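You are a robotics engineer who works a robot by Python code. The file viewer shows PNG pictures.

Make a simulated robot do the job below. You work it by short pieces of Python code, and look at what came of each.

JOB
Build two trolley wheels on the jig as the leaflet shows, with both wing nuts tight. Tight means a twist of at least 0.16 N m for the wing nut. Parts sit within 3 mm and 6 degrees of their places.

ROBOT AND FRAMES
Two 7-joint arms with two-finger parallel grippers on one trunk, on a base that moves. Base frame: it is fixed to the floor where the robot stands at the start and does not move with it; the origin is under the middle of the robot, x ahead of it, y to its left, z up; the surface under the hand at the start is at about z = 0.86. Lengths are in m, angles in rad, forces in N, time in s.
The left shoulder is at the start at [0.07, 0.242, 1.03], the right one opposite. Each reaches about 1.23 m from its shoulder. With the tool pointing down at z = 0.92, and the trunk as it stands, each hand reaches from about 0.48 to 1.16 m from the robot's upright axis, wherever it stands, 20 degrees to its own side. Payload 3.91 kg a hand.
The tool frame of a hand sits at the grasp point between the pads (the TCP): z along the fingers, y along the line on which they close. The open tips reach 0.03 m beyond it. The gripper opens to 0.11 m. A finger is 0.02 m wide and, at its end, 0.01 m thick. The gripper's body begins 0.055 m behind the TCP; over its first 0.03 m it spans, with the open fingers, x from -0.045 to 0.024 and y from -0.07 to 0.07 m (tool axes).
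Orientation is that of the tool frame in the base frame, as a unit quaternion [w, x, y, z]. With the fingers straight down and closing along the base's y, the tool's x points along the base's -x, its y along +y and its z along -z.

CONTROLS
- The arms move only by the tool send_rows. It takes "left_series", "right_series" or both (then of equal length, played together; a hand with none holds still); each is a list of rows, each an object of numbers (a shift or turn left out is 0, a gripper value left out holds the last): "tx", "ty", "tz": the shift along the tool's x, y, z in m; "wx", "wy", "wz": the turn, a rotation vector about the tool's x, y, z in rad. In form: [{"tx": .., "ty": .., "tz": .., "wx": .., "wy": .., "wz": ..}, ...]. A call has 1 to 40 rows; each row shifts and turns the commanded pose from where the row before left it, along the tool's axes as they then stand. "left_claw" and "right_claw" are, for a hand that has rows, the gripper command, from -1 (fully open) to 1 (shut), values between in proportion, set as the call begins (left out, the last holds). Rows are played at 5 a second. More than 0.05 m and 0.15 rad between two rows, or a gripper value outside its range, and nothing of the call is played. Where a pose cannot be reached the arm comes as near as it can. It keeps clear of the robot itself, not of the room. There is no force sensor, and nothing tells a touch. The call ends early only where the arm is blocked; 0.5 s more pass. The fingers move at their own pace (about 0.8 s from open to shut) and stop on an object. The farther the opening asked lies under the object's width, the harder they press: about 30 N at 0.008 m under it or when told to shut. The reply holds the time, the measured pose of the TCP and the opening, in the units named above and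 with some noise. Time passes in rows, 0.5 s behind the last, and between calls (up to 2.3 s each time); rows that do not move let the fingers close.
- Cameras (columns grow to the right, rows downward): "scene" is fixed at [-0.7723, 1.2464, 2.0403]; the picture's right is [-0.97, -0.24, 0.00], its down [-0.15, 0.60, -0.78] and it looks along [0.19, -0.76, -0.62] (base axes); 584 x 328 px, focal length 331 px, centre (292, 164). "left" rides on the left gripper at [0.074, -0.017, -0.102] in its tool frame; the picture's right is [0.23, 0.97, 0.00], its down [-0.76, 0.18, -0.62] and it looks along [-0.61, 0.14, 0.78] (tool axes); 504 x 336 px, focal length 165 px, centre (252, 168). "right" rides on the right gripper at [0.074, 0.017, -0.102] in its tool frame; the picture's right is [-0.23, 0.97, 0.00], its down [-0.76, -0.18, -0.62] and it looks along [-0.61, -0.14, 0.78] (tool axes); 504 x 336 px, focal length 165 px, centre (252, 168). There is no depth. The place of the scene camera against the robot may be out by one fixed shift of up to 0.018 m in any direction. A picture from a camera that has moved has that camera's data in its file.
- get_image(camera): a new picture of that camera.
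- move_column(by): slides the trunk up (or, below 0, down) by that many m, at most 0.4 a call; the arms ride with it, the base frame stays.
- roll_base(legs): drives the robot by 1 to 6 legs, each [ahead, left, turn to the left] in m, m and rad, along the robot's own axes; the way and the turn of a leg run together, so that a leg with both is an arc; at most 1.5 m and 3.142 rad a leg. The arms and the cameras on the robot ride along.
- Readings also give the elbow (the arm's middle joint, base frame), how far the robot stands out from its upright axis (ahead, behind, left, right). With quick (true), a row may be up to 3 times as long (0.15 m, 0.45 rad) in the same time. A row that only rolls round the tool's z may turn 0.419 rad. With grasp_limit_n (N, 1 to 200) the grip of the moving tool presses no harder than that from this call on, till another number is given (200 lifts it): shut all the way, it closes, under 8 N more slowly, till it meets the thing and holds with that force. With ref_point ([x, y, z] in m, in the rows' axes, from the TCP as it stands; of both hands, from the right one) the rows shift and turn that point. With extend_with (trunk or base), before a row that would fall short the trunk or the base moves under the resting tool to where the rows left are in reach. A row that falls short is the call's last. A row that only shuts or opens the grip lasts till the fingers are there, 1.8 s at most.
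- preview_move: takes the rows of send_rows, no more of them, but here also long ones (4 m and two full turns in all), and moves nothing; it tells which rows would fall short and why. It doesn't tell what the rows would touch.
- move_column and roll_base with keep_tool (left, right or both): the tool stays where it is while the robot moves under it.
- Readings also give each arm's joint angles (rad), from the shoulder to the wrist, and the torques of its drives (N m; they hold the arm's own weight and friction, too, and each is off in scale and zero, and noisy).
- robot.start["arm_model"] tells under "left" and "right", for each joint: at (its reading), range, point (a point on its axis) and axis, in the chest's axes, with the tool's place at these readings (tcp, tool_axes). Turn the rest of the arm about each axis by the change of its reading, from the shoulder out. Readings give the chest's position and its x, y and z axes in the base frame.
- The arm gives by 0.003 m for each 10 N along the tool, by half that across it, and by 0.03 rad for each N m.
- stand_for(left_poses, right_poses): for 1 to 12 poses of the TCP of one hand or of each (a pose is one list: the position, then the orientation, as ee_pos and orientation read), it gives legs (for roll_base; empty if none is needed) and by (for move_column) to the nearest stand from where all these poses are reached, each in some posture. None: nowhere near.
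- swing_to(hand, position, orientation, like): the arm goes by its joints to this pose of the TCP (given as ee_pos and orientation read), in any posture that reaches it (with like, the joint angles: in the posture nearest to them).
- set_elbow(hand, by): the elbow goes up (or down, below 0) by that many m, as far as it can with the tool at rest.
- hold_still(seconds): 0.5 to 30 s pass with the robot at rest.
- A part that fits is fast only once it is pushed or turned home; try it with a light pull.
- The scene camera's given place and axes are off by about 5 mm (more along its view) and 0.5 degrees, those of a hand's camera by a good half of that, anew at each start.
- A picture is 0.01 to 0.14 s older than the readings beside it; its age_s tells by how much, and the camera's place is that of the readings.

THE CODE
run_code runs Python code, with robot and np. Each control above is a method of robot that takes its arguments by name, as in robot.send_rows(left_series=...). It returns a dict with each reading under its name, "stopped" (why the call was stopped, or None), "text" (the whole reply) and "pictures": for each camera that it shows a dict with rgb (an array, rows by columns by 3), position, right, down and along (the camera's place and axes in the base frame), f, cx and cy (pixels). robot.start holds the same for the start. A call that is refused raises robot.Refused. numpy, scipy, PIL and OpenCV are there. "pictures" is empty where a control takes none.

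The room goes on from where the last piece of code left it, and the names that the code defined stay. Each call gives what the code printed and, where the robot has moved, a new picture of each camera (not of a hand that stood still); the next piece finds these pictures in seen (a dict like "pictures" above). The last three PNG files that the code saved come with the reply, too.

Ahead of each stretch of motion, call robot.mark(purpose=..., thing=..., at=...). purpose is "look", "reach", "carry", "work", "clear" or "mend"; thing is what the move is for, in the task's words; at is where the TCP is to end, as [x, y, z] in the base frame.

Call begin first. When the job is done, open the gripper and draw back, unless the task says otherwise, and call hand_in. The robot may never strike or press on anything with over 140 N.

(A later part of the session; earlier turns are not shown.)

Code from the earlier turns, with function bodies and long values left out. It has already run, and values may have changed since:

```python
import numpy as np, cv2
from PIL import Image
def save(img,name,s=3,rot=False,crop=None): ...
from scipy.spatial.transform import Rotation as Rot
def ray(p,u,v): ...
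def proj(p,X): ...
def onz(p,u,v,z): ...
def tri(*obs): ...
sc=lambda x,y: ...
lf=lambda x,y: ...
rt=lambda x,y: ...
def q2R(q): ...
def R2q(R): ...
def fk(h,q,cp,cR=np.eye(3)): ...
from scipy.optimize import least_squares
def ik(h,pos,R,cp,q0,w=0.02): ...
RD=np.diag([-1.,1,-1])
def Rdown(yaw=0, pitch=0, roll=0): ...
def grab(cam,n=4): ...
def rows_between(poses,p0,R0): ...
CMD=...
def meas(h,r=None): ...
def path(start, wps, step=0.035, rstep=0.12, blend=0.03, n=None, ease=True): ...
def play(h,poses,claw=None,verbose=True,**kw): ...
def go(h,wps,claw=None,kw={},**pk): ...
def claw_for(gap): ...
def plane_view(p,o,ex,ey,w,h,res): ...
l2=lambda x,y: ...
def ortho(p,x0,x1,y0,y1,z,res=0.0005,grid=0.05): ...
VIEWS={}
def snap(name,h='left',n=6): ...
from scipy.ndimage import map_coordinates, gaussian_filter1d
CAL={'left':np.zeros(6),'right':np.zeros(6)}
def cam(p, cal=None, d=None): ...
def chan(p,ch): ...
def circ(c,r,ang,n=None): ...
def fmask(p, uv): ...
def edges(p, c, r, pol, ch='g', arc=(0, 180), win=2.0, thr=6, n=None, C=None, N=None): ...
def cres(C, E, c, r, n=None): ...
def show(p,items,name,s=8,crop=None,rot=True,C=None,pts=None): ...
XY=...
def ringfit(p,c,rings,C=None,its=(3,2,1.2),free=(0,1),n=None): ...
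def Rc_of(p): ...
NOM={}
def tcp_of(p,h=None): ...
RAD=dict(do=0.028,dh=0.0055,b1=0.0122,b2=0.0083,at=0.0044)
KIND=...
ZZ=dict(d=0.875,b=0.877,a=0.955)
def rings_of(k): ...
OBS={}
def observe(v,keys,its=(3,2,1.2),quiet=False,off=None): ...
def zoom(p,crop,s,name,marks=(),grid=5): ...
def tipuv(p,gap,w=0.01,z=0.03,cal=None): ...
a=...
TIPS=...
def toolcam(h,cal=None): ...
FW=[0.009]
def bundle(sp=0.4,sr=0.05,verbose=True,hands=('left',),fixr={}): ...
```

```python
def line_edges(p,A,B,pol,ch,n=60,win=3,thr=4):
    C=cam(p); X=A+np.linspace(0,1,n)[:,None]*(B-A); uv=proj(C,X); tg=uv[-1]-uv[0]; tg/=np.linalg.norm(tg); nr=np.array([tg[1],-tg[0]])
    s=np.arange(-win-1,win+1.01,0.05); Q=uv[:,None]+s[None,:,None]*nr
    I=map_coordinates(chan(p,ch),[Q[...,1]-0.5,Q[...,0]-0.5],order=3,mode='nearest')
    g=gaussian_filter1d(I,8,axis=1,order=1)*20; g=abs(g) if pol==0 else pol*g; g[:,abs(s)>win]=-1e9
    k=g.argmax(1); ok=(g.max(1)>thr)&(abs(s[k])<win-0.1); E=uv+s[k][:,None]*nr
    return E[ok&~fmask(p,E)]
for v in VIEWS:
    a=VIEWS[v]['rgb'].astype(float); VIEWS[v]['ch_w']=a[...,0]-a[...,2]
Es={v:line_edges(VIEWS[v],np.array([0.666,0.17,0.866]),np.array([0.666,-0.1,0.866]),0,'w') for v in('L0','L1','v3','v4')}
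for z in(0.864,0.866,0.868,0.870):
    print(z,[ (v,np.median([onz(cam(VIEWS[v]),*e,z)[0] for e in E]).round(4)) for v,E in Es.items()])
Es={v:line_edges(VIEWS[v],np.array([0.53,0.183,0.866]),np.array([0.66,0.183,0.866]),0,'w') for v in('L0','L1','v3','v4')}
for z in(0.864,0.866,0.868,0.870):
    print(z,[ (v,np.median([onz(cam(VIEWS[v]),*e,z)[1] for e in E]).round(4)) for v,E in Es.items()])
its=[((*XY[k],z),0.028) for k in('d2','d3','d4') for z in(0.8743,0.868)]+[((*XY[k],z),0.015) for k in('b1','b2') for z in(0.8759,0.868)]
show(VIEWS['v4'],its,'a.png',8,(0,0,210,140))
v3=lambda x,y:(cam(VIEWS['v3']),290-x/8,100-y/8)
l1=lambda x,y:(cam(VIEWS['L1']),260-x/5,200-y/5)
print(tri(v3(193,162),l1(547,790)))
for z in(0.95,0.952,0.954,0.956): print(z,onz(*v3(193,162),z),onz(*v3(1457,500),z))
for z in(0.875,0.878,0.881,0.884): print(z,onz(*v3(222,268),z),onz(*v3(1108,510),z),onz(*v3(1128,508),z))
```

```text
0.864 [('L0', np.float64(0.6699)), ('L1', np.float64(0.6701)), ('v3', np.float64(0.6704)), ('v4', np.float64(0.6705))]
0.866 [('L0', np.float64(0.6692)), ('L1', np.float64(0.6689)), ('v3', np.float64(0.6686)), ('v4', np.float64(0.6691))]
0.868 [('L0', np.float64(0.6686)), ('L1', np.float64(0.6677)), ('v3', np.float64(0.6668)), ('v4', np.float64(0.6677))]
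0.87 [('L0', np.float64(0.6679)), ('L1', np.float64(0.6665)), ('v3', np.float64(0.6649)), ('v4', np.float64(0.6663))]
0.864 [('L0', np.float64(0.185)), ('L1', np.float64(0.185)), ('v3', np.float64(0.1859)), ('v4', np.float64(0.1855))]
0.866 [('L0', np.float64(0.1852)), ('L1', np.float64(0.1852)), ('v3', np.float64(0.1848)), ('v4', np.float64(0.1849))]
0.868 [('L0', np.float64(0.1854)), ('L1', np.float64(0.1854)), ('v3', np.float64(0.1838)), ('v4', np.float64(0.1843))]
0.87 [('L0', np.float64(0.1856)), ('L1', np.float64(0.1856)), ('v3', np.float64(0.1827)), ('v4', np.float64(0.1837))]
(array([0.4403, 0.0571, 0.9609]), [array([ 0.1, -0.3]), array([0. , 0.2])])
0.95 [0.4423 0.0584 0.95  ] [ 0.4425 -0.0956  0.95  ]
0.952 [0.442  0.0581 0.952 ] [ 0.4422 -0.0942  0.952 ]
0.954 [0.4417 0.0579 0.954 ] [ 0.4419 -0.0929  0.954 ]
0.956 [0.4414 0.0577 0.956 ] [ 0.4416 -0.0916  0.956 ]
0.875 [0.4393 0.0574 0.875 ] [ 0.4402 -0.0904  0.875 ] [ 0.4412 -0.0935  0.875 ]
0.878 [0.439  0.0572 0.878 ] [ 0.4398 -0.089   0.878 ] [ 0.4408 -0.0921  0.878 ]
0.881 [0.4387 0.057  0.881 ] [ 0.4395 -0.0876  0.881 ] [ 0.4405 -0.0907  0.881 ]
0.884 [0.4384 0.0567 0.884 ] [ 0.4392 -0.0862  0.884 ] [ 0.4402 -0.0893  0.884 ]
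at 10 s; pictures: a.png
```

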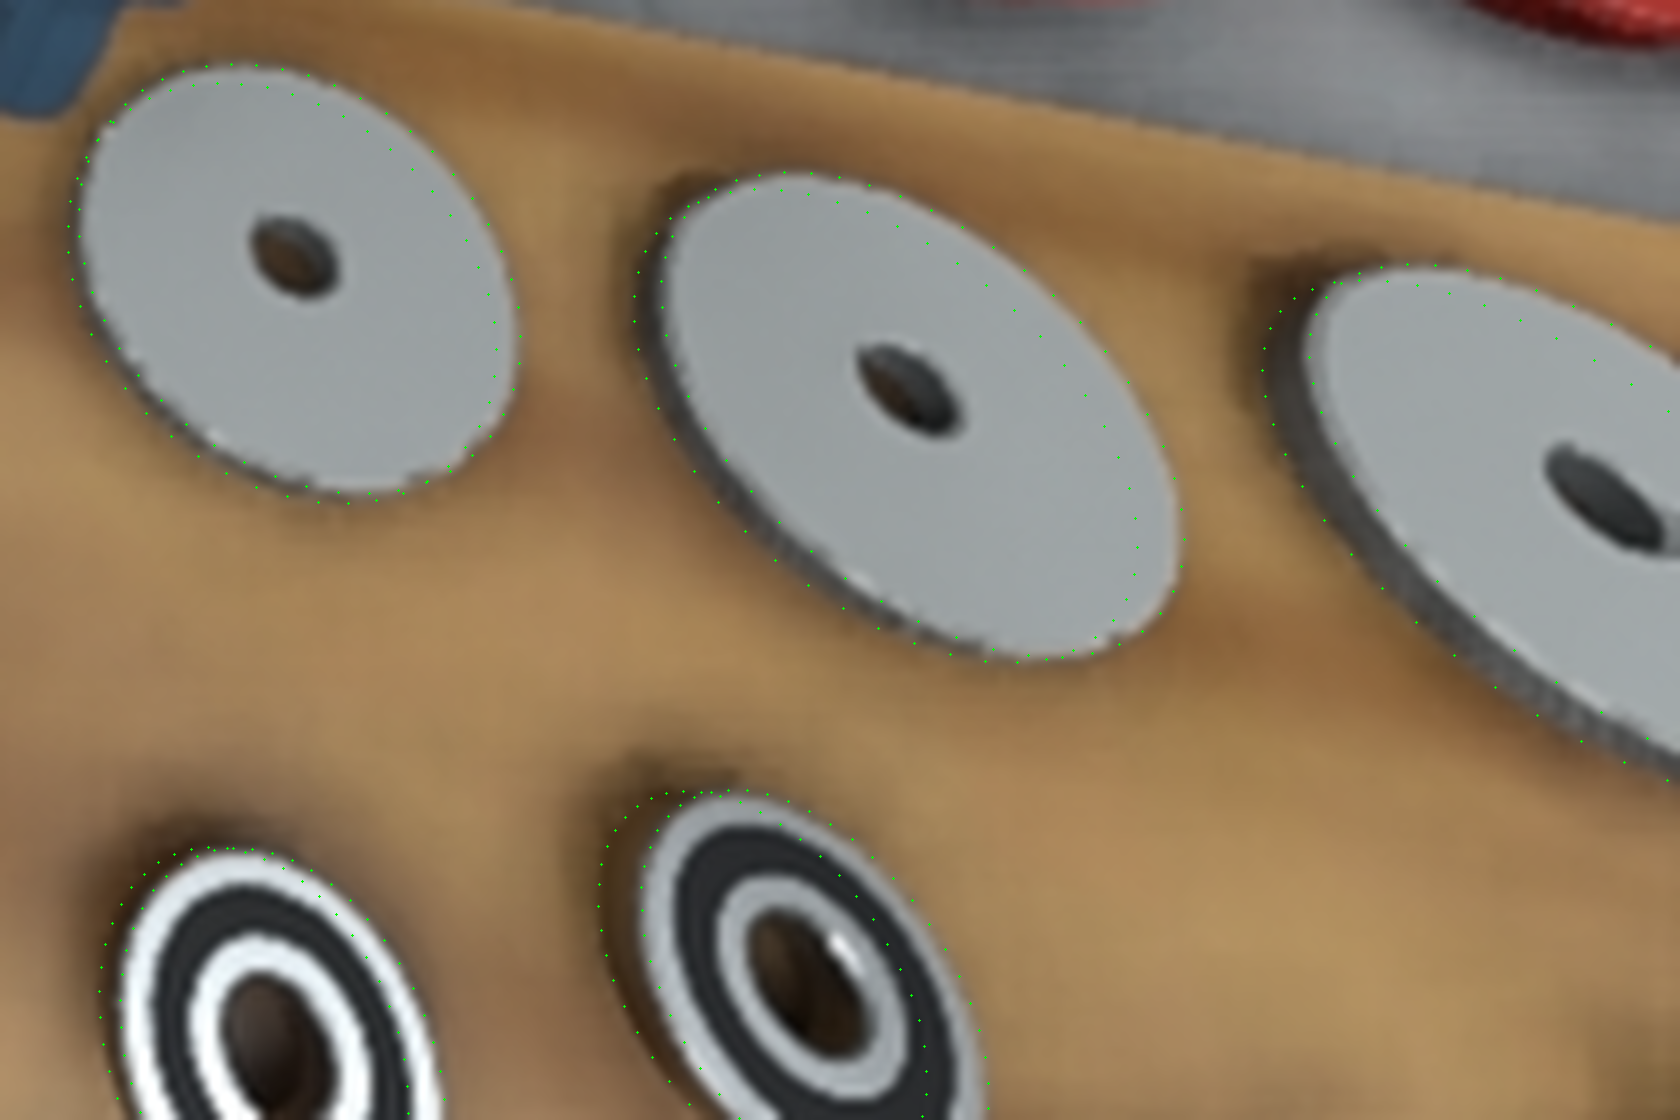

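```python
def here(h,p=None):
    # best guess of the TCP now: mean of the reply and of the later picture's pose
    a=meas(h)[0]
    if p is None: return a
    return 0.5*(a+tcp_of(p,h)[0])
def rebase(h,pos): CMD[h]=(np.array(pos,float),CMD[h][1])
rebase('left',here('left',VIEWS['v4']))
r=go('left',[([0.6189,0.1479,0.8982],RD)],step=0.02)
p=snap('v5'); print(tcp_of(p)[0])
observe('v5',['d1','d2','d3'])
show(p,[((*XY['d1'],ZZ['d']),0.028)],'a.png',6,(130,60,370,200))
```

```text
left t 11.5 n 4 stop None pos [0.6217 0.1467 0.8975] err mm [ 2.8 -1.2 -0.7] rot [0.   0.11 0.23] gap 0.0699
[0.6214 0.1456 0.899 ]
v5 d1 [0.6193 0.1456 0.8743] [106, 34] 0.296
v5 d2 [0.6168 0.0627 0.8743] [118, 37] 0.278
v5 d3 [ 0.6177 -0.0106  0.8743] [106, 39] 0.302
at 12 s; pictures: scene, left, a.png
```

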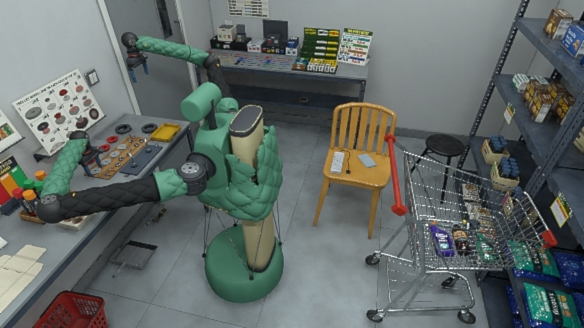

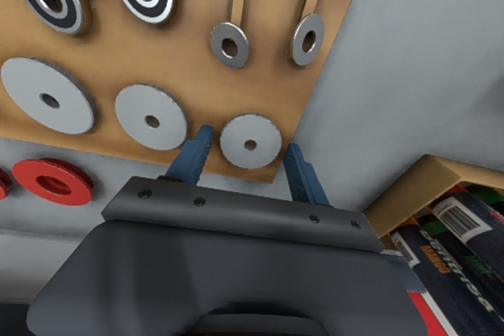

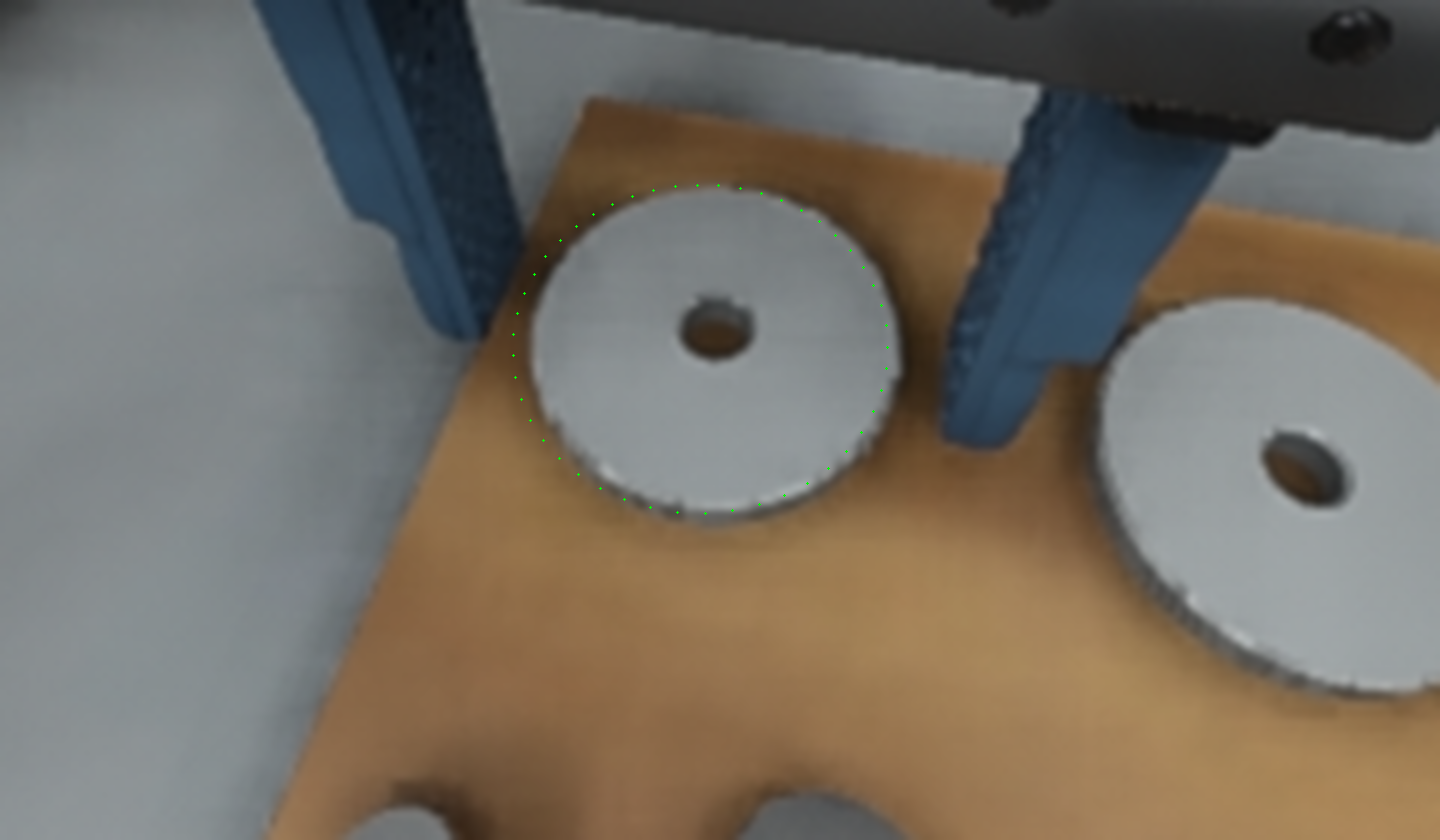

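```python
bundle(sp=0.8,sr=0.06)
def true_tcp(p):
    C=cam(p); Rc=np.stack([C['right'],C['down'],C['along']],1); T=toolcam(p['hand']); Rtc=np.stack([T['right'],T['down'],T['along']],1)
    Rt=Rc@Rtc.T; return C['position']-Rt@T['position'],Rt
for v in('v3','v4','v5'):
    t,Rt=true_tcp(VIEWS[v]); print(v,t,np.degrees(Rot.from_matrix(Rt@RD.T).as_rotvec()))
rebase('left',[0.62215,0.1456,0.89735])
```

```text
left cal mm [ 1.5197 -0.4372 -3.5925] deg [ 0.0749 -0.1199 -0.0022] sd [0.3138 0.3309 0.456 ] [0.1078 0.1062 0.1146] cam in tool [ 0.0769 -0.0161 -0.1045]
w 0.009280521029693194 tips [ 1.  -0.  -0.5  0.   0.   0.2 -0.3 -0.1 -0.4 -1.   0.2  0.1 -0.2  0.9] edge rms 0.3436275793676919
L0 [ 0.31 -0.03  0.51] [ 0.011 -0.02  -0.08 ]
L1 [ 1.11  0.38 -0.14] [ 0.034 -0.046  0.021]
v3 [-0.34 -0.34 -0.13] [-0.046  0.052  0.052]
v4 [-0.03 -1.17 -0.77] [-0.04  -0.014  0.058]
v5 [-1.05  1.16  0.53] [ 0.029  0.029 -0.034]
{'b1': [0.5366, 0.0694], 'b2': [0.5535, 0.0182], 'b3': [0.5483, -0.1248], 'b4': [0.5479, -0.1749], 'd1': [0.6193, 0.1471], 'd2': [0.6163, 0.0629], 'd3': [0.6169, -0.0113], 'd4': [0.6219, -0.0882]}
{'b': (np.float64(0.8751), np.float64(0.0009)), 'd': (np.float64(0.8733), np.float64(0.0009))} {'b1': np.float64(0.01207), 'b2': np.float64(0.0083), 'dh': np.float64(0.00518), 'do': np.float64(0.02774)}
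v3 [0.4872 0.0515 1.0423] [0.1094 0.2733 0.0086]
v4 [0.6161 0.1472 0.9463] [ 0.129   0.2516 -0.0133]
v5 [0.6203 0.1468 0.8995] [0.0646 0.2854 0.0777]
at 12 s; pictures: none, as the robot has not moved
```

```python
def grip(h,claw=1.0,lim=None,shift=(0,0,0),n=5):
    p1=CMD[h][0]+np.array(shift); poses=[(p1,CMD[h][1])]*n
    kw={} if lim is None else dict(grasp_limit_n=lim)
    return play(h,poses,claw,**kw)
r=grip('left',1.0,20,(-0.0015,0.0,-0.0015),n=4)
p=snap('v6'); print(tcp_of(p)[0]); print(r['text'])
observe('v6',['d2','d3','b1','b2'])
c,Es,e=ringfit(p,[*XY['d1'],ZZ['d']],rings_of('d')); print(c,e)
show(p,[(c,0.028)],'a.png',6,(130,60,370,200))
```

```text
left t 12.7 n 4 stop None pos [0.6205 0.1474 0.8985] err mm [-0.1  1.8  2.6] rot [0.   0.   0.23] gap 0.055
[0.6201 0.147  0.8989]
t: 12.7
left_ee_pos: [0.6205, 0.1474, 0.8985]
left_orientation: [0.0, -0.002, 1.0, 0.0]
left_finger_gap: 0.055
left_joint angles: [1.679, 0.747, -1.592, 1.883, -1.487, 1.592, -2.004]
left_joint torques: [43.34, -2.58, 12.98, -0.43, 0.39, 0.13, 0.07]
left_elbow: [0.3663, 0.5874, 1.0767]
right_ee_pos: [0.5325, -0.3248, 1.2502]
right_orientation: [-0.002, -0.001, 1.0, 0.0]
right_finger_gap: 0.1099
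right_joint angles: [2.135, 0.963, -1.491, 1.789, -1.11, 2.009, -2.199]
right_joint torques: [23.7, -18.66, 8.48, -12.55, -0.21, -0.93, -0.23]
right_elbow: [0.2351, -0.6639, 1.2181]
left joints allow a turn about the tool's z of: [0.873, -5.061]
trunk travel left (down, up): [-0.475, 0.465]
robot x, y, heading: [-0.1252, 0.0034, 0.001]
stands out: [0.798, 0.27, 0.661, 0.753]
chest position: [-0.1119, -0.0012, 1.0328]
chest axes: [[1.0, 0.0031, -0.0088], [-0.0031, 1.0, 0.0011], [0.0088, -0.0011, 1.0]]
v6 d2 [0.6168 0.0637 0.8733] [116, 36] 0.241
v6 d3 [ 0.6174 -0.0102  0.8733] [114, 39] 0.236
v6 b2 [0.5543 0.0191 0.8751] [66, 45] 0.442
[0.6197 0.1473 0.8733] 0.23697709772302825
at 13 s; pictures: scene, left, a.png
```

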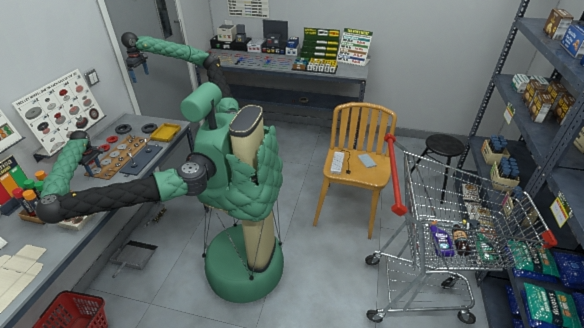

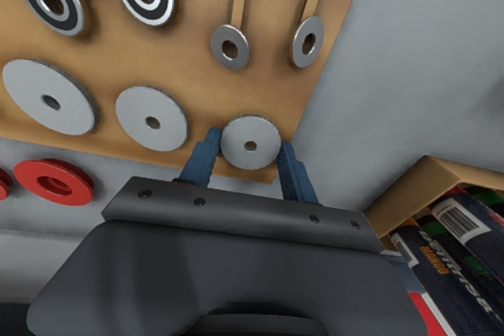

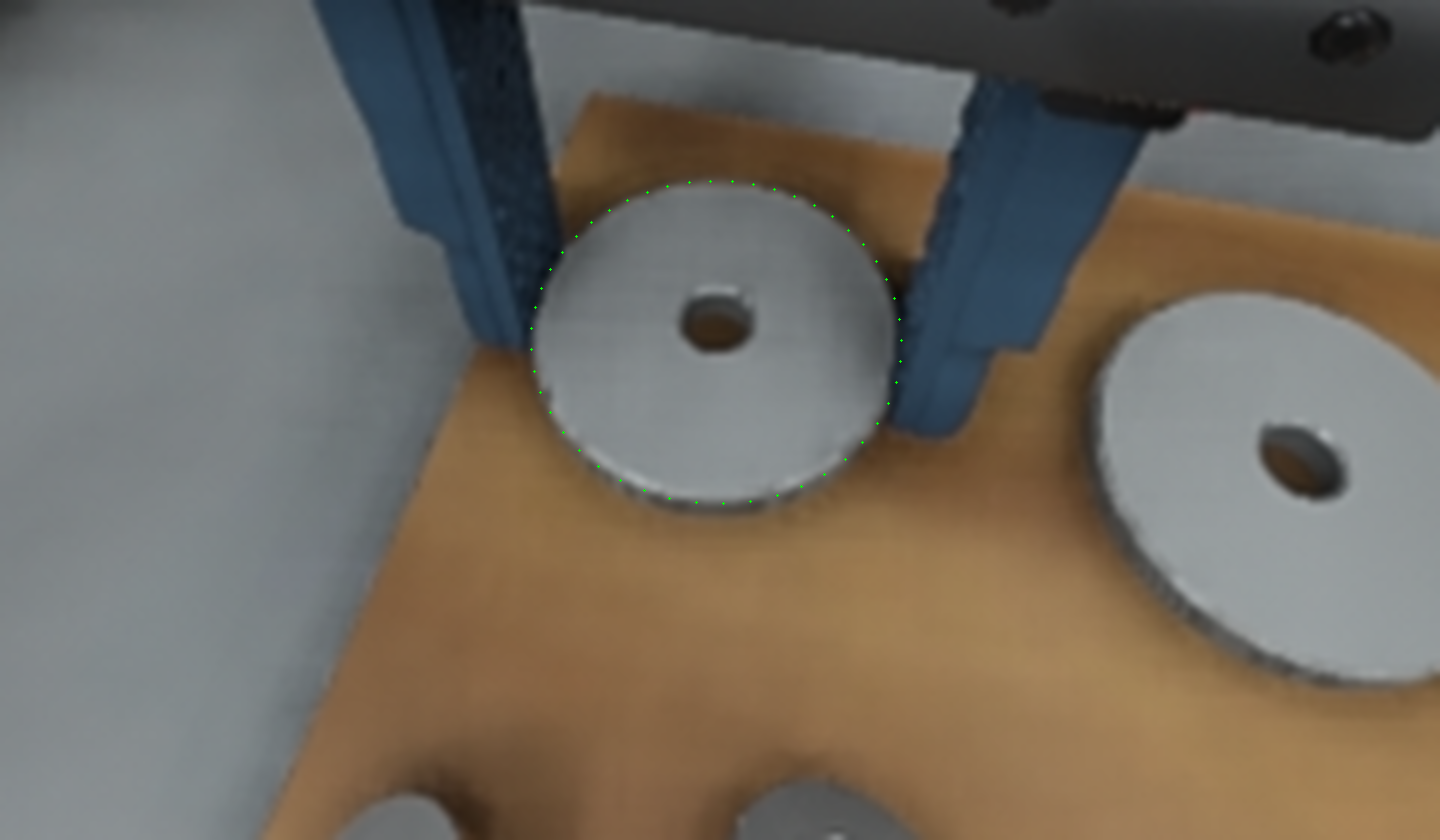

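```python
rebase('left',CMD['left'][0]+np.array([-0.001,0.001,0.002]))
robot.mark(purpose="carry",thing="first grey disc onto the left axle",at=[0.4403,0.0571,0.92])
c0=CMD['left'][0]
r=go('left',[(c0+[0,0,0.045],RD),([0.50,0.066,1.009],RD),([0.472,0.057,1.009],RD)],step=0.03)
p=snap('v7',n=8); print(tcp_of(p)[0])
save(p['rgb'],'left.png',5,True,crop=(40,0,360,200))
```

```text
left t 15.0 n 9 stop None pos [0.4706 0.0578 1.0077] err mm [-1.4  0.8 -1.3] rot [0.11 0.   0.23] gap 0.055
[0.4698 0.0586 1.0084]
at 15 s; pictures: scene, left, left.png
```

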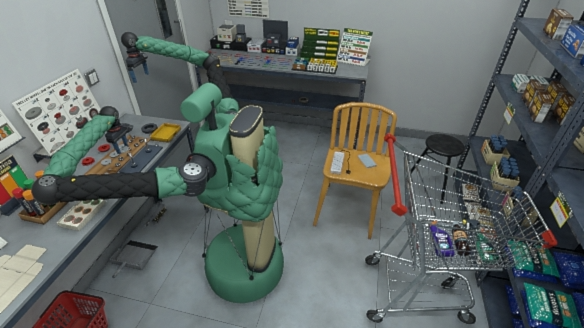

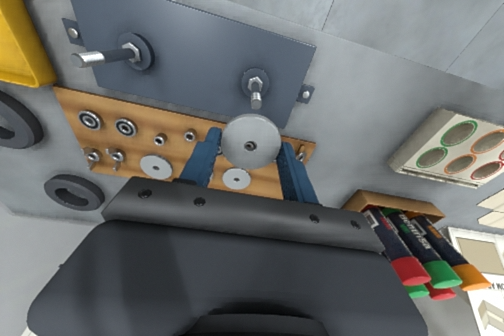

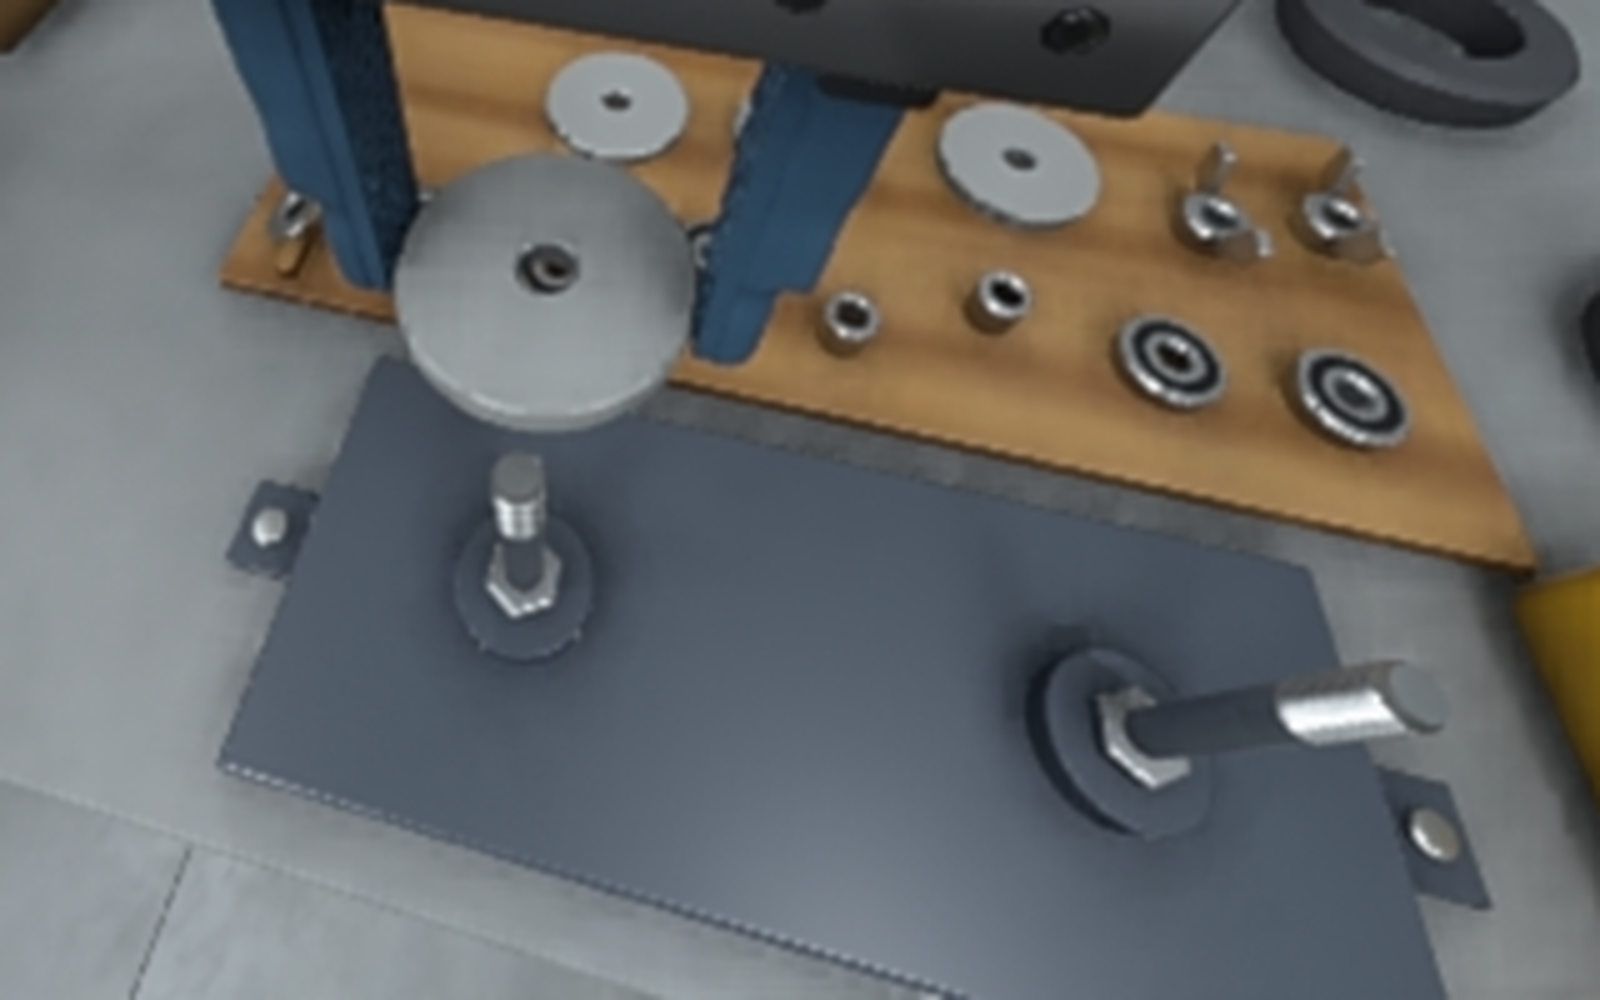

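```python
def rgbf(p):
    if 'sp' not in p:
        from scipy.ndimage import spline_filter
        p['sp']=[spline_filter(p['rgb'][...,k].astype(float),3,mode='nearest') for k in range(3)]
    return p['sp']
def cedge(p,uv,nr,win,thr):
    s=np.arange(-win-1,win+1.01,0.1); Q=uv[:,None]+s[None,:,None]*nr[:,None]
    g=np.sqrt(sum((gaussian_filter1d(map_coordinates(a,[Q[...,1]-0.5,Q[...,0]-0.5],order=3,mode='nearest',prefilter=False),4,axis=1,order=1)*10)**2 for a in rgbf(p))/3)
    g[:,abs(s)>win]=-1e9; k=g.argmax(1); ii=np.arange(len(k)); gm=g[ii,k]
    ok=(gm>thr)&(abs(s[k])<win-0.11); k=np.clip(k,1,len(s)-2)
    den=g[ii,k-1]-2*g[ii,k]+g[ii,k+1]; off=np.where(ok,0.05*(g[ii,k-1]-g[ii,k+1])/np.where(den==0,1,den),0)
    E=uv+(s[k]+off)[:,None]*nr
    return E[ok&~fmask(p,E)]
# straight edges: axis that is constant, value at the middle, slope, span, height key, side on which the camera must be
LN={'pf':[0,0.4955,0,(-0.14,0.11),'P',-1],'pl':[1,0.1185,0,(0.395,0.49),'P',-1],'pr':[1,-0.1485,0,(0.395,0.49),'P',1],
    'bf':[0,0.669,0,(-0.19,0.175),'B',-1],'bl':[1,0.185,0,(0.515,0.66),'B',-1],'br':[1,-0.2085,0,(0.515,0.66),'B',1],'tf':[0,0.3725,0,(-0.1,0.3),'T',1]}
ZL={'P':0.866,'B':0.8655,'T':0.86}
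def lends(k,a=None,s=None,z=None):
    ax,a0,s0,sp,zk,side=LN[k]; a=a0 if a is None else a; s=s0 if s is None else s; z=ZL[zk] if z is None else z
    m=np.mean(sp); out=[]
    for t in sp:
        X=np.zeros(3); X[ax]=a+s*(t-m); X[1-ax]=t; X[2]=z; out.append(X)
    return out
def lres(C,E,A,B):
    n=np.cross(A-C['position'],B-C['position']); l=np.array([n@C['right'],n@C['down'],n@C['along']])
    return (l[0]*(E[:,0]-C['cx'])+l[1]*(E[:,1]-C['cy'])+l[2]*C['f'])/np.hypot(l[0],l[1])
def seg_edges(p,C,A,B,win,thr,dens=0.5):
    ab=proj(C,np.array([A,B])); n=int(np.clip(np.linalg.norm(ab[1]-ab[0])*dens,4,120))
    X=A+np.linspace(0,1,n)[:,None]*(B-A); X=X[(X-C['position'])@C['along']>0.03]
    if len(X)<4: return np.zeros((0,2))
    uv=proj(C,X); tg=uv[-1]-uv[0]; tg/=np.linalg.norm(tg); nr=np.tile([tg[1],-tg[0]],(len(uv),1))
    m=~fmask(p,uv)
    if 'occ' in p: m&=~p['occ'](uv)
    if m.sum()<4: return np.zeros((0,2))
    E=cedge(p,uv[m],nr[m],win,thr)
    if len(E)>=6:   # keep the points of one straight line
        e=lres(C,E,A,B); t=(E-E.mean(0))@tg
        s=least_squares(lambda x:e-x[0]-x[1]*t/50,[np.median(e),0],loss='cauchy',f_scale=0.2); E=E[abs(s.fun)<0.55]
    return E
def sil(C,xy,r,s,z0,z1):
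    d=np.array(xy)-C['position'][:2]; D=np.linalg.norm(d); d=d/D; nn=np.array([-d[1],d[0]])
    q=np.array(xy)+r*(s*nn*np.sqrt(1-(r/D)**2)-d*r/D); return np.r_[q,z0],np.r_[q,z1]
LOBS={};SOBS={}
XY.update(aA=(0.4403,0.0571),aB=(0.4405,-0.089)); ZZ['a']=0.961; RAD['at']=0.0047; RAD['sh']=0.005
def observe_lines(v,win=2.0,keys=None,sh={'aA':(0.897,0.957),'aB':(0.897,0.957)},quiet=True):
    p=VIEWS[v]; C=cam(p)
    for k in keys or LN:
        LOBS.pop((v,k),None)
        if (C['position'][LN[k][0]]-LN[k][1])*LN[k][5]<(0.0 if k!='tf' else -0.03): continue
        A,B=lends(k); E=seg_edges(p,C,A,B,win,3.0)
        if len(E)>=10:
            LOBS[(v,k)]=E
            if not quiet: print(v,k,len(E),np.median(lres(C,E,A,B)).round(2),np.std(lres(C,E,A,B)).round(2))
    for k,(z0,z1) in sh.items():
        for s in(-1,1):
            SOBS.pop((v,k,s),None)
            A,B=sil(C,XY[k],RAD['sh'],s,z0,z1); E=seg_edges(p,C,A,B,min(win,1.6),4.0,1.0)
            if len(E)>=8:
                SOBS[(v,k,s)]=E
                if not quiet: print(v,k,s,len(E),np.median(lres(C,E,A,B)).round(2),np.std(lres(C,E,A,B)).round(2))
def disc_occ(p,c,r):
    hull=cv2.convexHull(np.concatenate([proj(cam(p),circ(np.array(c)+[0,0,dz],r,np.linspace(0,6.28,40))) for dz in(0,-0.01)]).astype(np.float32))
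    return lambda uv:np.array([cv2.pointPolygonTest(hull,(float(a),float(b)),True)>-2.5 for a,b in uv],bool)
p=VIEWS['v7']; t,Rt=true_tcp(p); p['occ']=disc_occ(p,t+[0,0,-0.025],0.028)
observe('v7',['d2','d4','b3','b4','aA','aB']); observe('v3',['aA','aB']); observe('L1',['aA'])
for v in('L0','L1','v3','v4','v5','v6','v7'): observe_lines(v,2.5,sh={} if v not in('v3','v7','L1') else {'aA':(0.897,0.957),'aB':(0.897,0.957)},quiet=False)
def allpts(v): return np.concatenate([E for k,Es in OBS.items() if k[0]==v for E in Es]+[E for k,E in LOBS.items() if k[0]==v]+[E for k,E in SOBS.items() if k[0]==v])
show(VIEWS['v7'],[],'a.png',5,(40,0,380,200),pts=allpts('v7'))
show(VIEWS['v3'],[],'b.png',5,(60,0,400,200),pts=allpts('v3'))
```

```text
v7 d2 [0.6142 0.0632 0.8733] [34, 16] 0.197
v7 d4 [ 0.6199 -0.0874  0.8733] [30, 17] 0.106
v7 b3 [ 0.5465 -0.1239  0.8751] [48, 33] 0.115
v7 b4 [ 0.5459 -0.1737  0.8751] [50, 34] 0.105
v7 aA [0.4387 0.0571 0.961 ] [18] 0.241
v3 aA [0.4396 0.0565 0.961 ] [17] 0.24
v3 aB [ 0.4398 -0.0877  0.961 ] [16] 0.365
L0 bf 62 -0.08 0.15
L1 pf 33 -0.05 0.24
L1 pr 16 1.83 0.14
L1 bf 44 -0.08 0.19
L1 tf 42 -1.23 0.32
L1 aA -1 12 -0.08 0.24
L1 aB -1 23 0.07 0.35
L1 aB 1 23 0.79 0.17
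v3 pf 38 0.09 0.24
v3 pl 35 -1.09 0.25
v3 bf 49 -0.27 0.24
v3 bl 12 0.35 0.12
v3 tf 48 -1.97 0.16
v3 aB -1 19 0.16 0.56
v3 aB 1 24 0.82 0.24
v4 bf 83 -0.07 0.18
v4 bl 64 0.85 0.19
v5 bf 69 -0.09 0.15
v5 bl 63 0.87 0.23
v6 bf 71 0.09 0.19
v6 bl 52 0.62 0.24
v7 pf 34 -0.79 0.21
v7 pl 36 -1.49 0.3
v7 tf 29 -1.75 0.31
v7 aA -1 10 -0.29 0.23
v7 aA 1 10 -0.07 0.44
v7 aB -1 24 1.04 0.35
at 15 s; pictures: a.png, b.png
```

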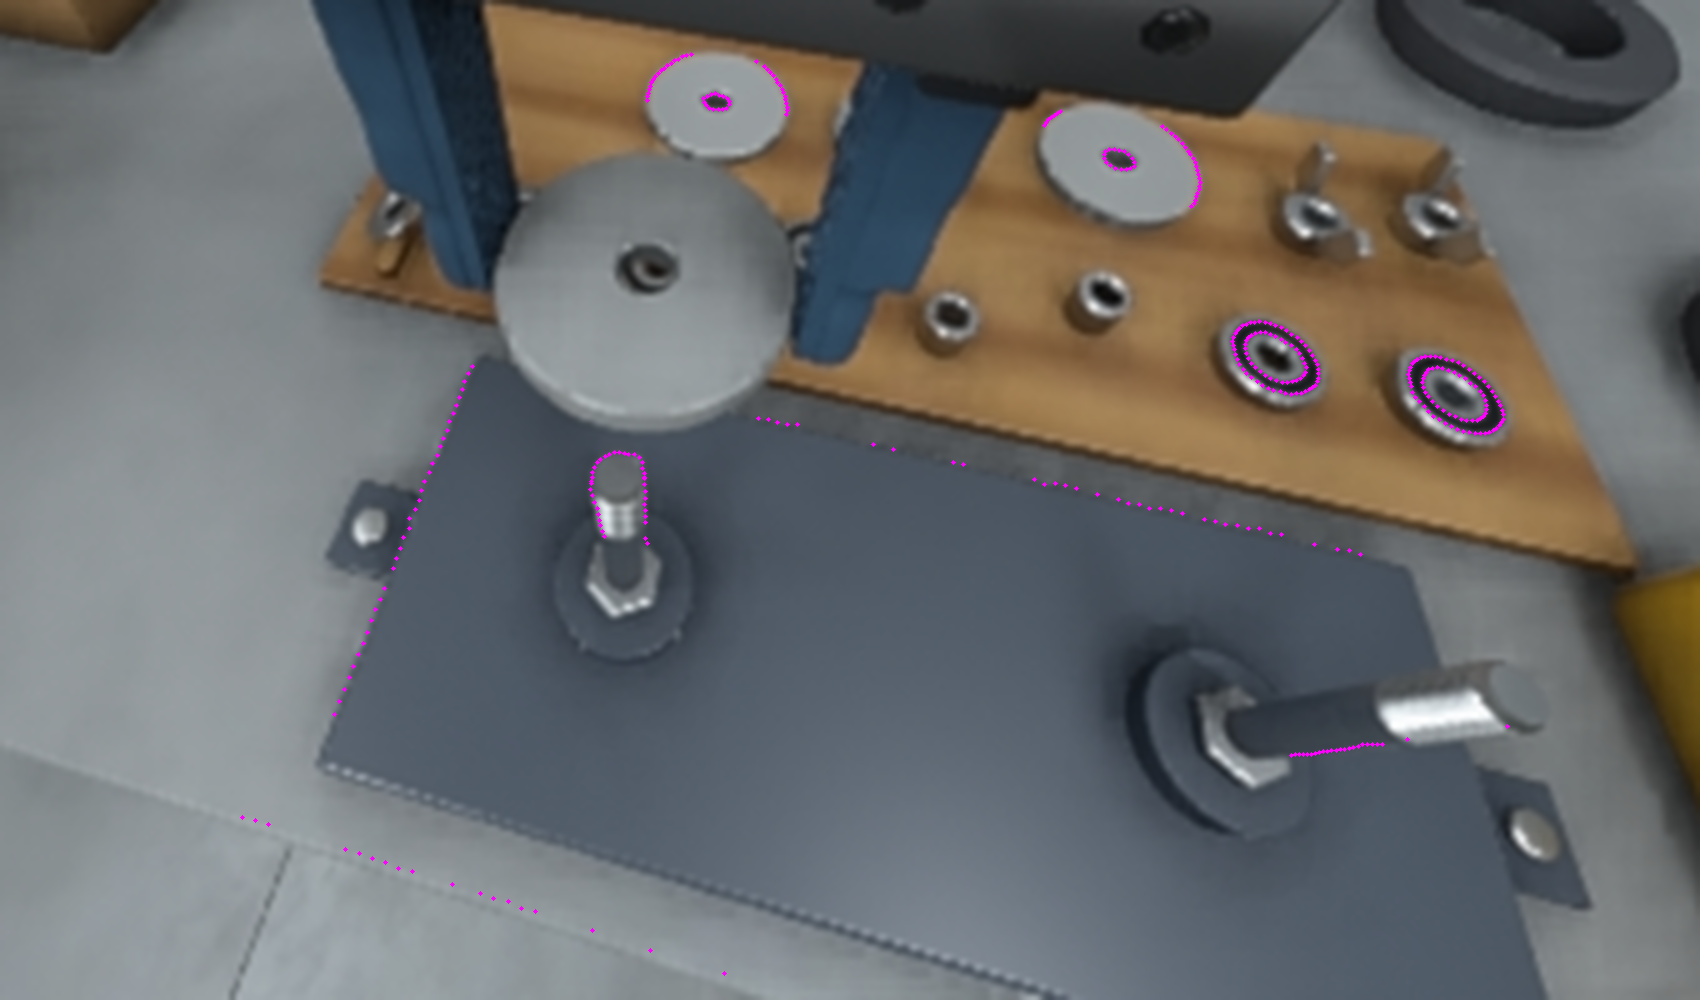

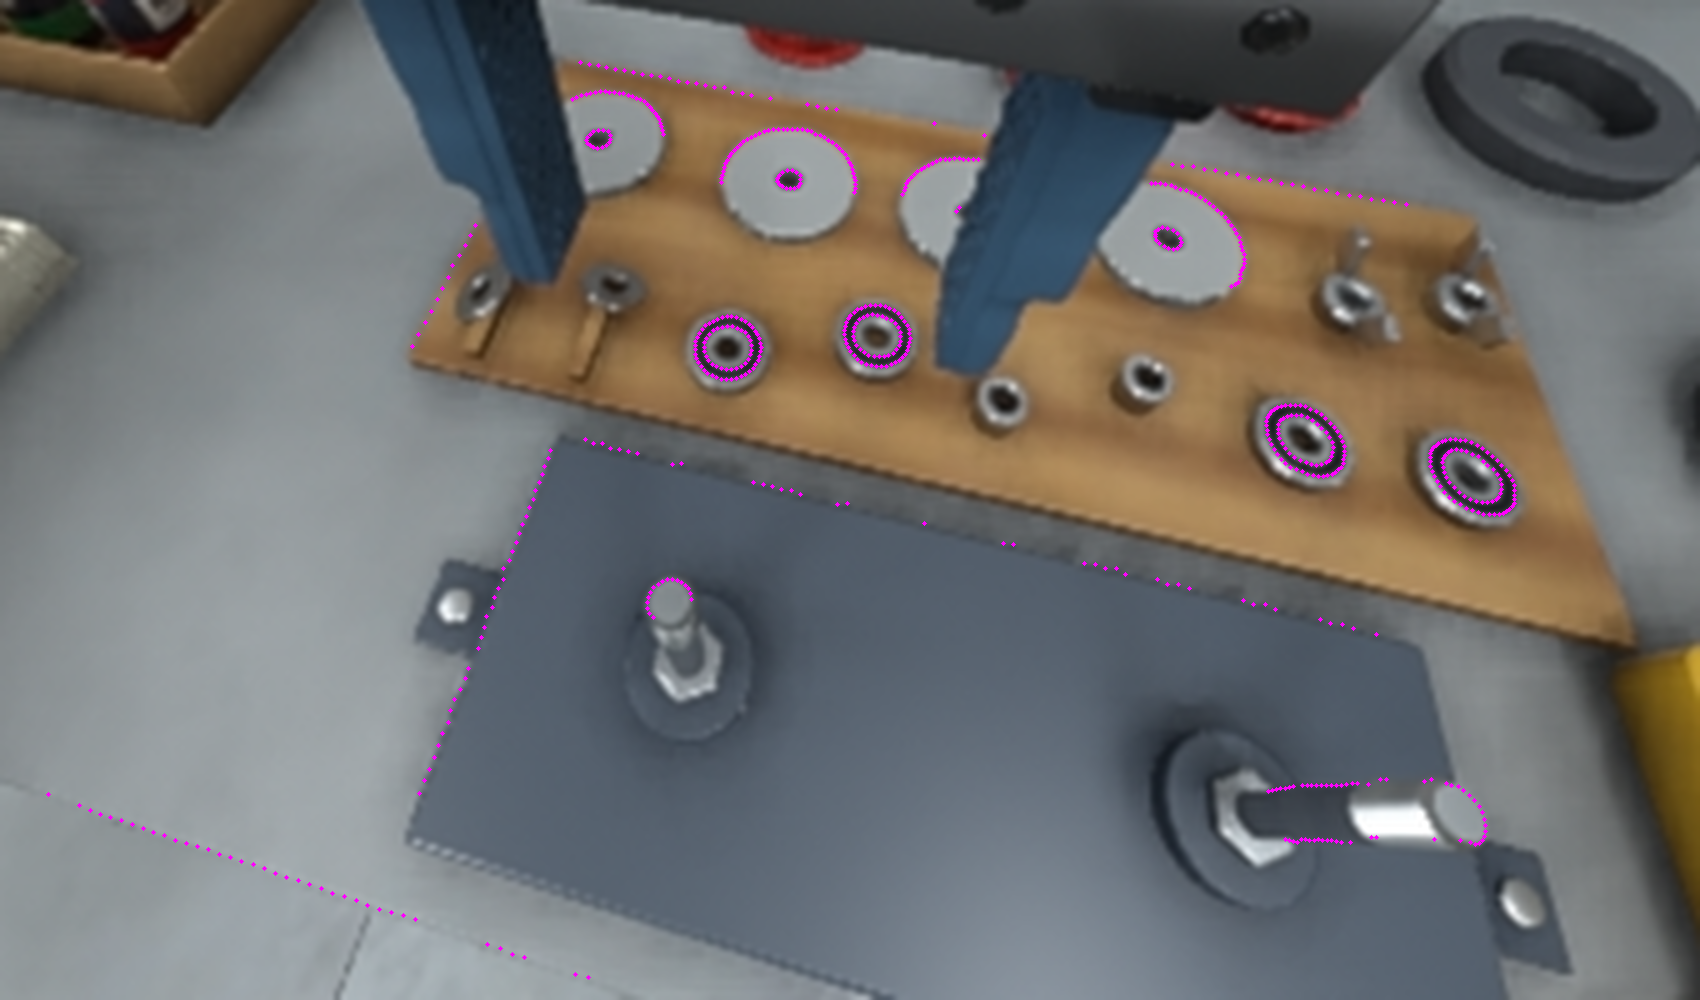

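```python
def rob(e,c=0.3): return np.sign(e)*np.sqrt(2*c*c*(np.sqrt(1+e*e/(c*c))-1))
def view_res(v,C,xy,z,r,ln,zl):
    out=[]
    for (vv,k),Es in OBS.items():
        if vv!=v: continue
        n=sum(map(len,Es))
        for E,g in zip(Es,KIND[k[0]]):
            if len(E): out.append(rob(cres(C,E,np.r_[xy[k],z[k[0]]],r[g[0]]))/0.25*np.sqrt(min(1,(16 if k[0]!='a' else 8)/n)))
    for (vv,k),E in LOBS.items():
        if vv==v: out.append(rob(lres(C,E,*lends(k,ln[k][0],ln[k][1],zl[LN[k][4]])))/0.25*np.sqrt(min(1,6/len(E))))
    for (vv,k,s),E in SOBS.items():
        if vv==v: out.append(rob(lres(C,E,*sil(C,xy[k],r['sh'],s,0.9,0.95)))/0.3*np.sqrt(min(1,4/len(E))))
    return np.concatenate(out) if out else np.zeros(0)
def bundle2(vs,sp=0.8,sr=0.06,verbose=True,hands=('left',),freecal=None):
    ks=sorted({k for v,k in OBS if v in vs}|{'aA','aB'}); zs=sorted({k[0] for k in ks}); rs=sorted({a[0] for z in zs for a in KIND[z]}|{'sh'}); ls=sorted({k for v,k in LOBS if v in vs}); zl=sorted({LN[k][4] for k in ls})
    x0=np.r_[np.concatenate([CAL[h] for h in hands]),FW,np.concatenate([VIEWS[v].get('d',np.zeros(6)) for v in vs]),np.ravel([XY[k] for k in ks]),[ZZ[z] for z in zs],[RAD[r] for r in rs],np.ravel([LN[k][1:3] for k in ls]),[ZL[k] for k in zl]]*1000
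    def unpack(x):
        x=x/1000
        cal={h:x[6*j:6*j+6] for j,h in enumerate(hands)}; i=6*len(hands); w=x[i]; i+=1
        d={v:x[i+6*j:i+6*j+6] for j,v in enumerate(vs)}; i+=6*len(vs)
        xy={k:x[i+2*j:i+2*j+2] for j,k in enumerate(ks)}; i+=2*len(ks)
        z=dict(zip(zs,x[i:i+len(zs)])); i+=len(zs); r=dict(zip(rs,x[i:i+len(rs)])); i+=len(rs)
        ln={k:x[i+2*j:i+2*j+2] for j,k in enumerate(ls)}; i+=2*len(ls)
        return cal,w,d,xy,z,r,ln,dict(zip(zl,x[i:]))
    def f(x,split=False):
        cal,w,d,xy,z,r,ln,zz=unpack(x)
        out=[np.concatenate([view_res(v,cam(VIEWS[v],cal[VIEWS[v]['hand']],d[v]),xy,z,r,ln,zz) for v in vs])]
        tp=[]
        for h in hands:
            C=toolcam(h,cal[h])
            for g,s,sx,u,v_ in TIPS[h]: tp.append((proj(C,[sx*w,s*g/2,0.03])-[u,v_])/0.4)
            out.append(np.r_[cal[h][:3]/0.004,cal[h][3:]/0.008])
        out.append(np.concatenate(tp)); out.append([(w-0.009)/0.002])
        out.append(np.concatenate([np.r_[d[v][:3]/(sp*1e-3),d[v][3:]/np.radians(sr)] for v in vs]))
        out.append(np.r_[[ln[k][1]/0.02 for k in ls],[(zz[k]-{'P':0.867,'B':0.866,'T':0.86}[k])/0.004 for k in zl]])
        return out if split else np.concatenate(out)
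    s=least_squares(f,x0,max_nfev=12)
    cal,w,d,xy,z,r,ln,zz=unpack(s.x); sd=unpack(np.sqrt(np.diag(np.linalg.pinv(s.jac.T@s.jac))))
    CAL.update(cal); FW[0]=w; XY.update({k:tuple(a) for k,a in xy.items()}); ZZ.update(z); RAD.update(r); ZL.update(zz)
    for k in ls: LN[k][1:3]=list(ln[k])
    for v in vs: VIEWS[v]['d']=d[v]
    if verbose:
        for h in hands: print(h,'cal mm',cal[h][:3]*1000,'deg',np.degrees(cal[h][3:]),'sd',sd[0][h][:3]*1000,np.degrees(sd[0][h][3:]),'cam in tool',toolcam(h)['position'])
        print('w',w,'tips',f(s.x,True)[-4].round(1),'edge rms',np.sqrt(np.mean(f(s.x,True)[0]**2)))
        for v in vs: print(v,(d[v][:3]*1000).round(2),np.degrees(d[v][3:]).round(3))
        print({k:np.round(a,4).tolist() for k,a in xy.items()}); print({k:(float(round(a,4)),float(round(sd[4][k],4))) for k,a in z.items()},{k:float(round(a,5)) for k,a in r.items()})
        print({k:np.round(a,4).tolist() for k,a in ln.items()},zz)
v7c=lambda x,y:(cam(VIEWS['v7']),380-x/5,200-y/5)
v3c=lambda x,y:(cam(VIEWS['v3']),400-x/5,200-y/5)
print(onz(*v7c(1410,568),0.866),onz(*v3c(1420,645),0.866),onz(*v7c(1635,562),0.8655),onz(*v3c(1635,640),0.8655))
```

```text
[ 0.4934 -0.1515  0.866 ] [ 0.495  -0.1519  0.866 ] [ 0.5095 -0.2131  0.8655] [ 0.5113 -0.2148  0.8655]
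at 15 s; pictures: none, as the robot has not moved
```

```python
import time
LN['pr'][1]=-0.152; LN['br'][1]=-0.2145; LN['pl'][1]=0.1205; LN['tf'][1]=0.375
VS=['L0','L1','v3','v4','v5','v6','v7']
t0=time.time()
for it in range(3):
    for v in VS: observe_lines(v,2.5 if it==0 else 1.3,sh={} if v not in('v3','v7','L1') else {'aA':(0.897,0.957),'aB':(0.897,0.957)})
    if it: observe('v7',['aA','aB'],its=(1.5,1.2)); observe('v3',['aA','aB'],its=(1.5,1.2))
    bundle2(VS,verbose=it==2)
print(time.time()-t0)
its=[((*XY[k],z),0.005) for k in('aA','aB') for z in(ZZ['a'],0.94,0.886)]+[((*XY[k],0.878),0.018) for k in('aA','aB')]
show(VIEWS['v7'],its,'a.png',7,(60,20,300,130),pts=allpts('v7'))
show(VIEWS['v3'],its,'b.png',7,(80,10,320,120))
```

```text
v7 aA [0.4396 0.0568 0.9623] [16] 0.302
v3 aA [0.4396 0.0568 0.9623] [15] 0.063
v3 aB [ 0.4393 -0.0866  0.9623] [17] 0.306
v7 aA [0.4397 0.0569 0.9616] [16] 0.319
v3 aA [0.4398 0.0568 0.9616] [15] 0.072
v3 aB [ 0.4394 -0.0873  0.9616] [17] 0.265
left cal mm [ 1.6147 -0.6383 -3.6765] deg [-0.0042 -0.1568  0.0218] sd [0.2846 0.2742 0.4502] [0.0832 0.0933 0.1025] cam in tool [ 0.0771 -0.0161 -0.1045]
w 0.009294096967334143 tips [ 1.   0.  -0.5 -0.1  0.   0.1 -0.2 -0.  -0.3 -0.9  0.2  0.  -0.2  0.8] edge rms 0.2917469463111689
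L0 [0.13 0.1  0.52] [ 0.008 -0.014 -0.078]
L1 [ 0.97  0.64 -0.31] [ 0.031 -0.041  0.   ]
v3 [-0.41 -0.24 -0.32] [-0.034  0.065  0.025]
v4 [ 0.21 -1.1  -0.85] [-0.033  0.015  0.046]
v5 [-0.89  1.16  0.3 ] [ 0.037  0.013 -0.028]
v6 [-0.56 -0.28  0.36] [-0.009  0.011 -0.011]
v7 [ 0.56 -0.29  0.47] [-0.01  -0.053  0.058]
{'aA': [0.4398, 0.0568], 'aB': [0.4395, -0.0874], 'b1': [0.5367, 0.0695], 'b2': [0.5536, 0.0183], 'b3': [0.5482, -0.1248], 'b4': [0.5477, -0.1749], 'd1': [0.6195, 0.1472], 'd2': [0.6165, 0.0629], 'd3': [0.617, -0.0113], 'd4': [0.622, -0.0883]}
{'a': (0.9616, 0.0013), 'b': (0.8748, 0.0007), 'd': (0.8731, 0.0007)} {'at': 0.00439, 'b1': 0.01214, 'b2': 0.00825, 'dh': 0.00521, 'do': 0.02777, 'sh': 0.00466}
{'bf': [0.669, 0.0022], 'bl': [0.1843, -0.0029], 'br': [-0.2156, 0.0007], 'pf': [0.495, 0.003], 'pl': [0.12, -0.0053], 'pr': [-0.1513, 0.0033], 'tf': [0.3737, -0.004]} {'B': np.float64(0.8652449889628583), 'P': np.float64(0.8675760125923309), 'T': np.float64(0.8559794211202961)}
71.23078775405884
at 15 s; pictures: a.png, b.png
```

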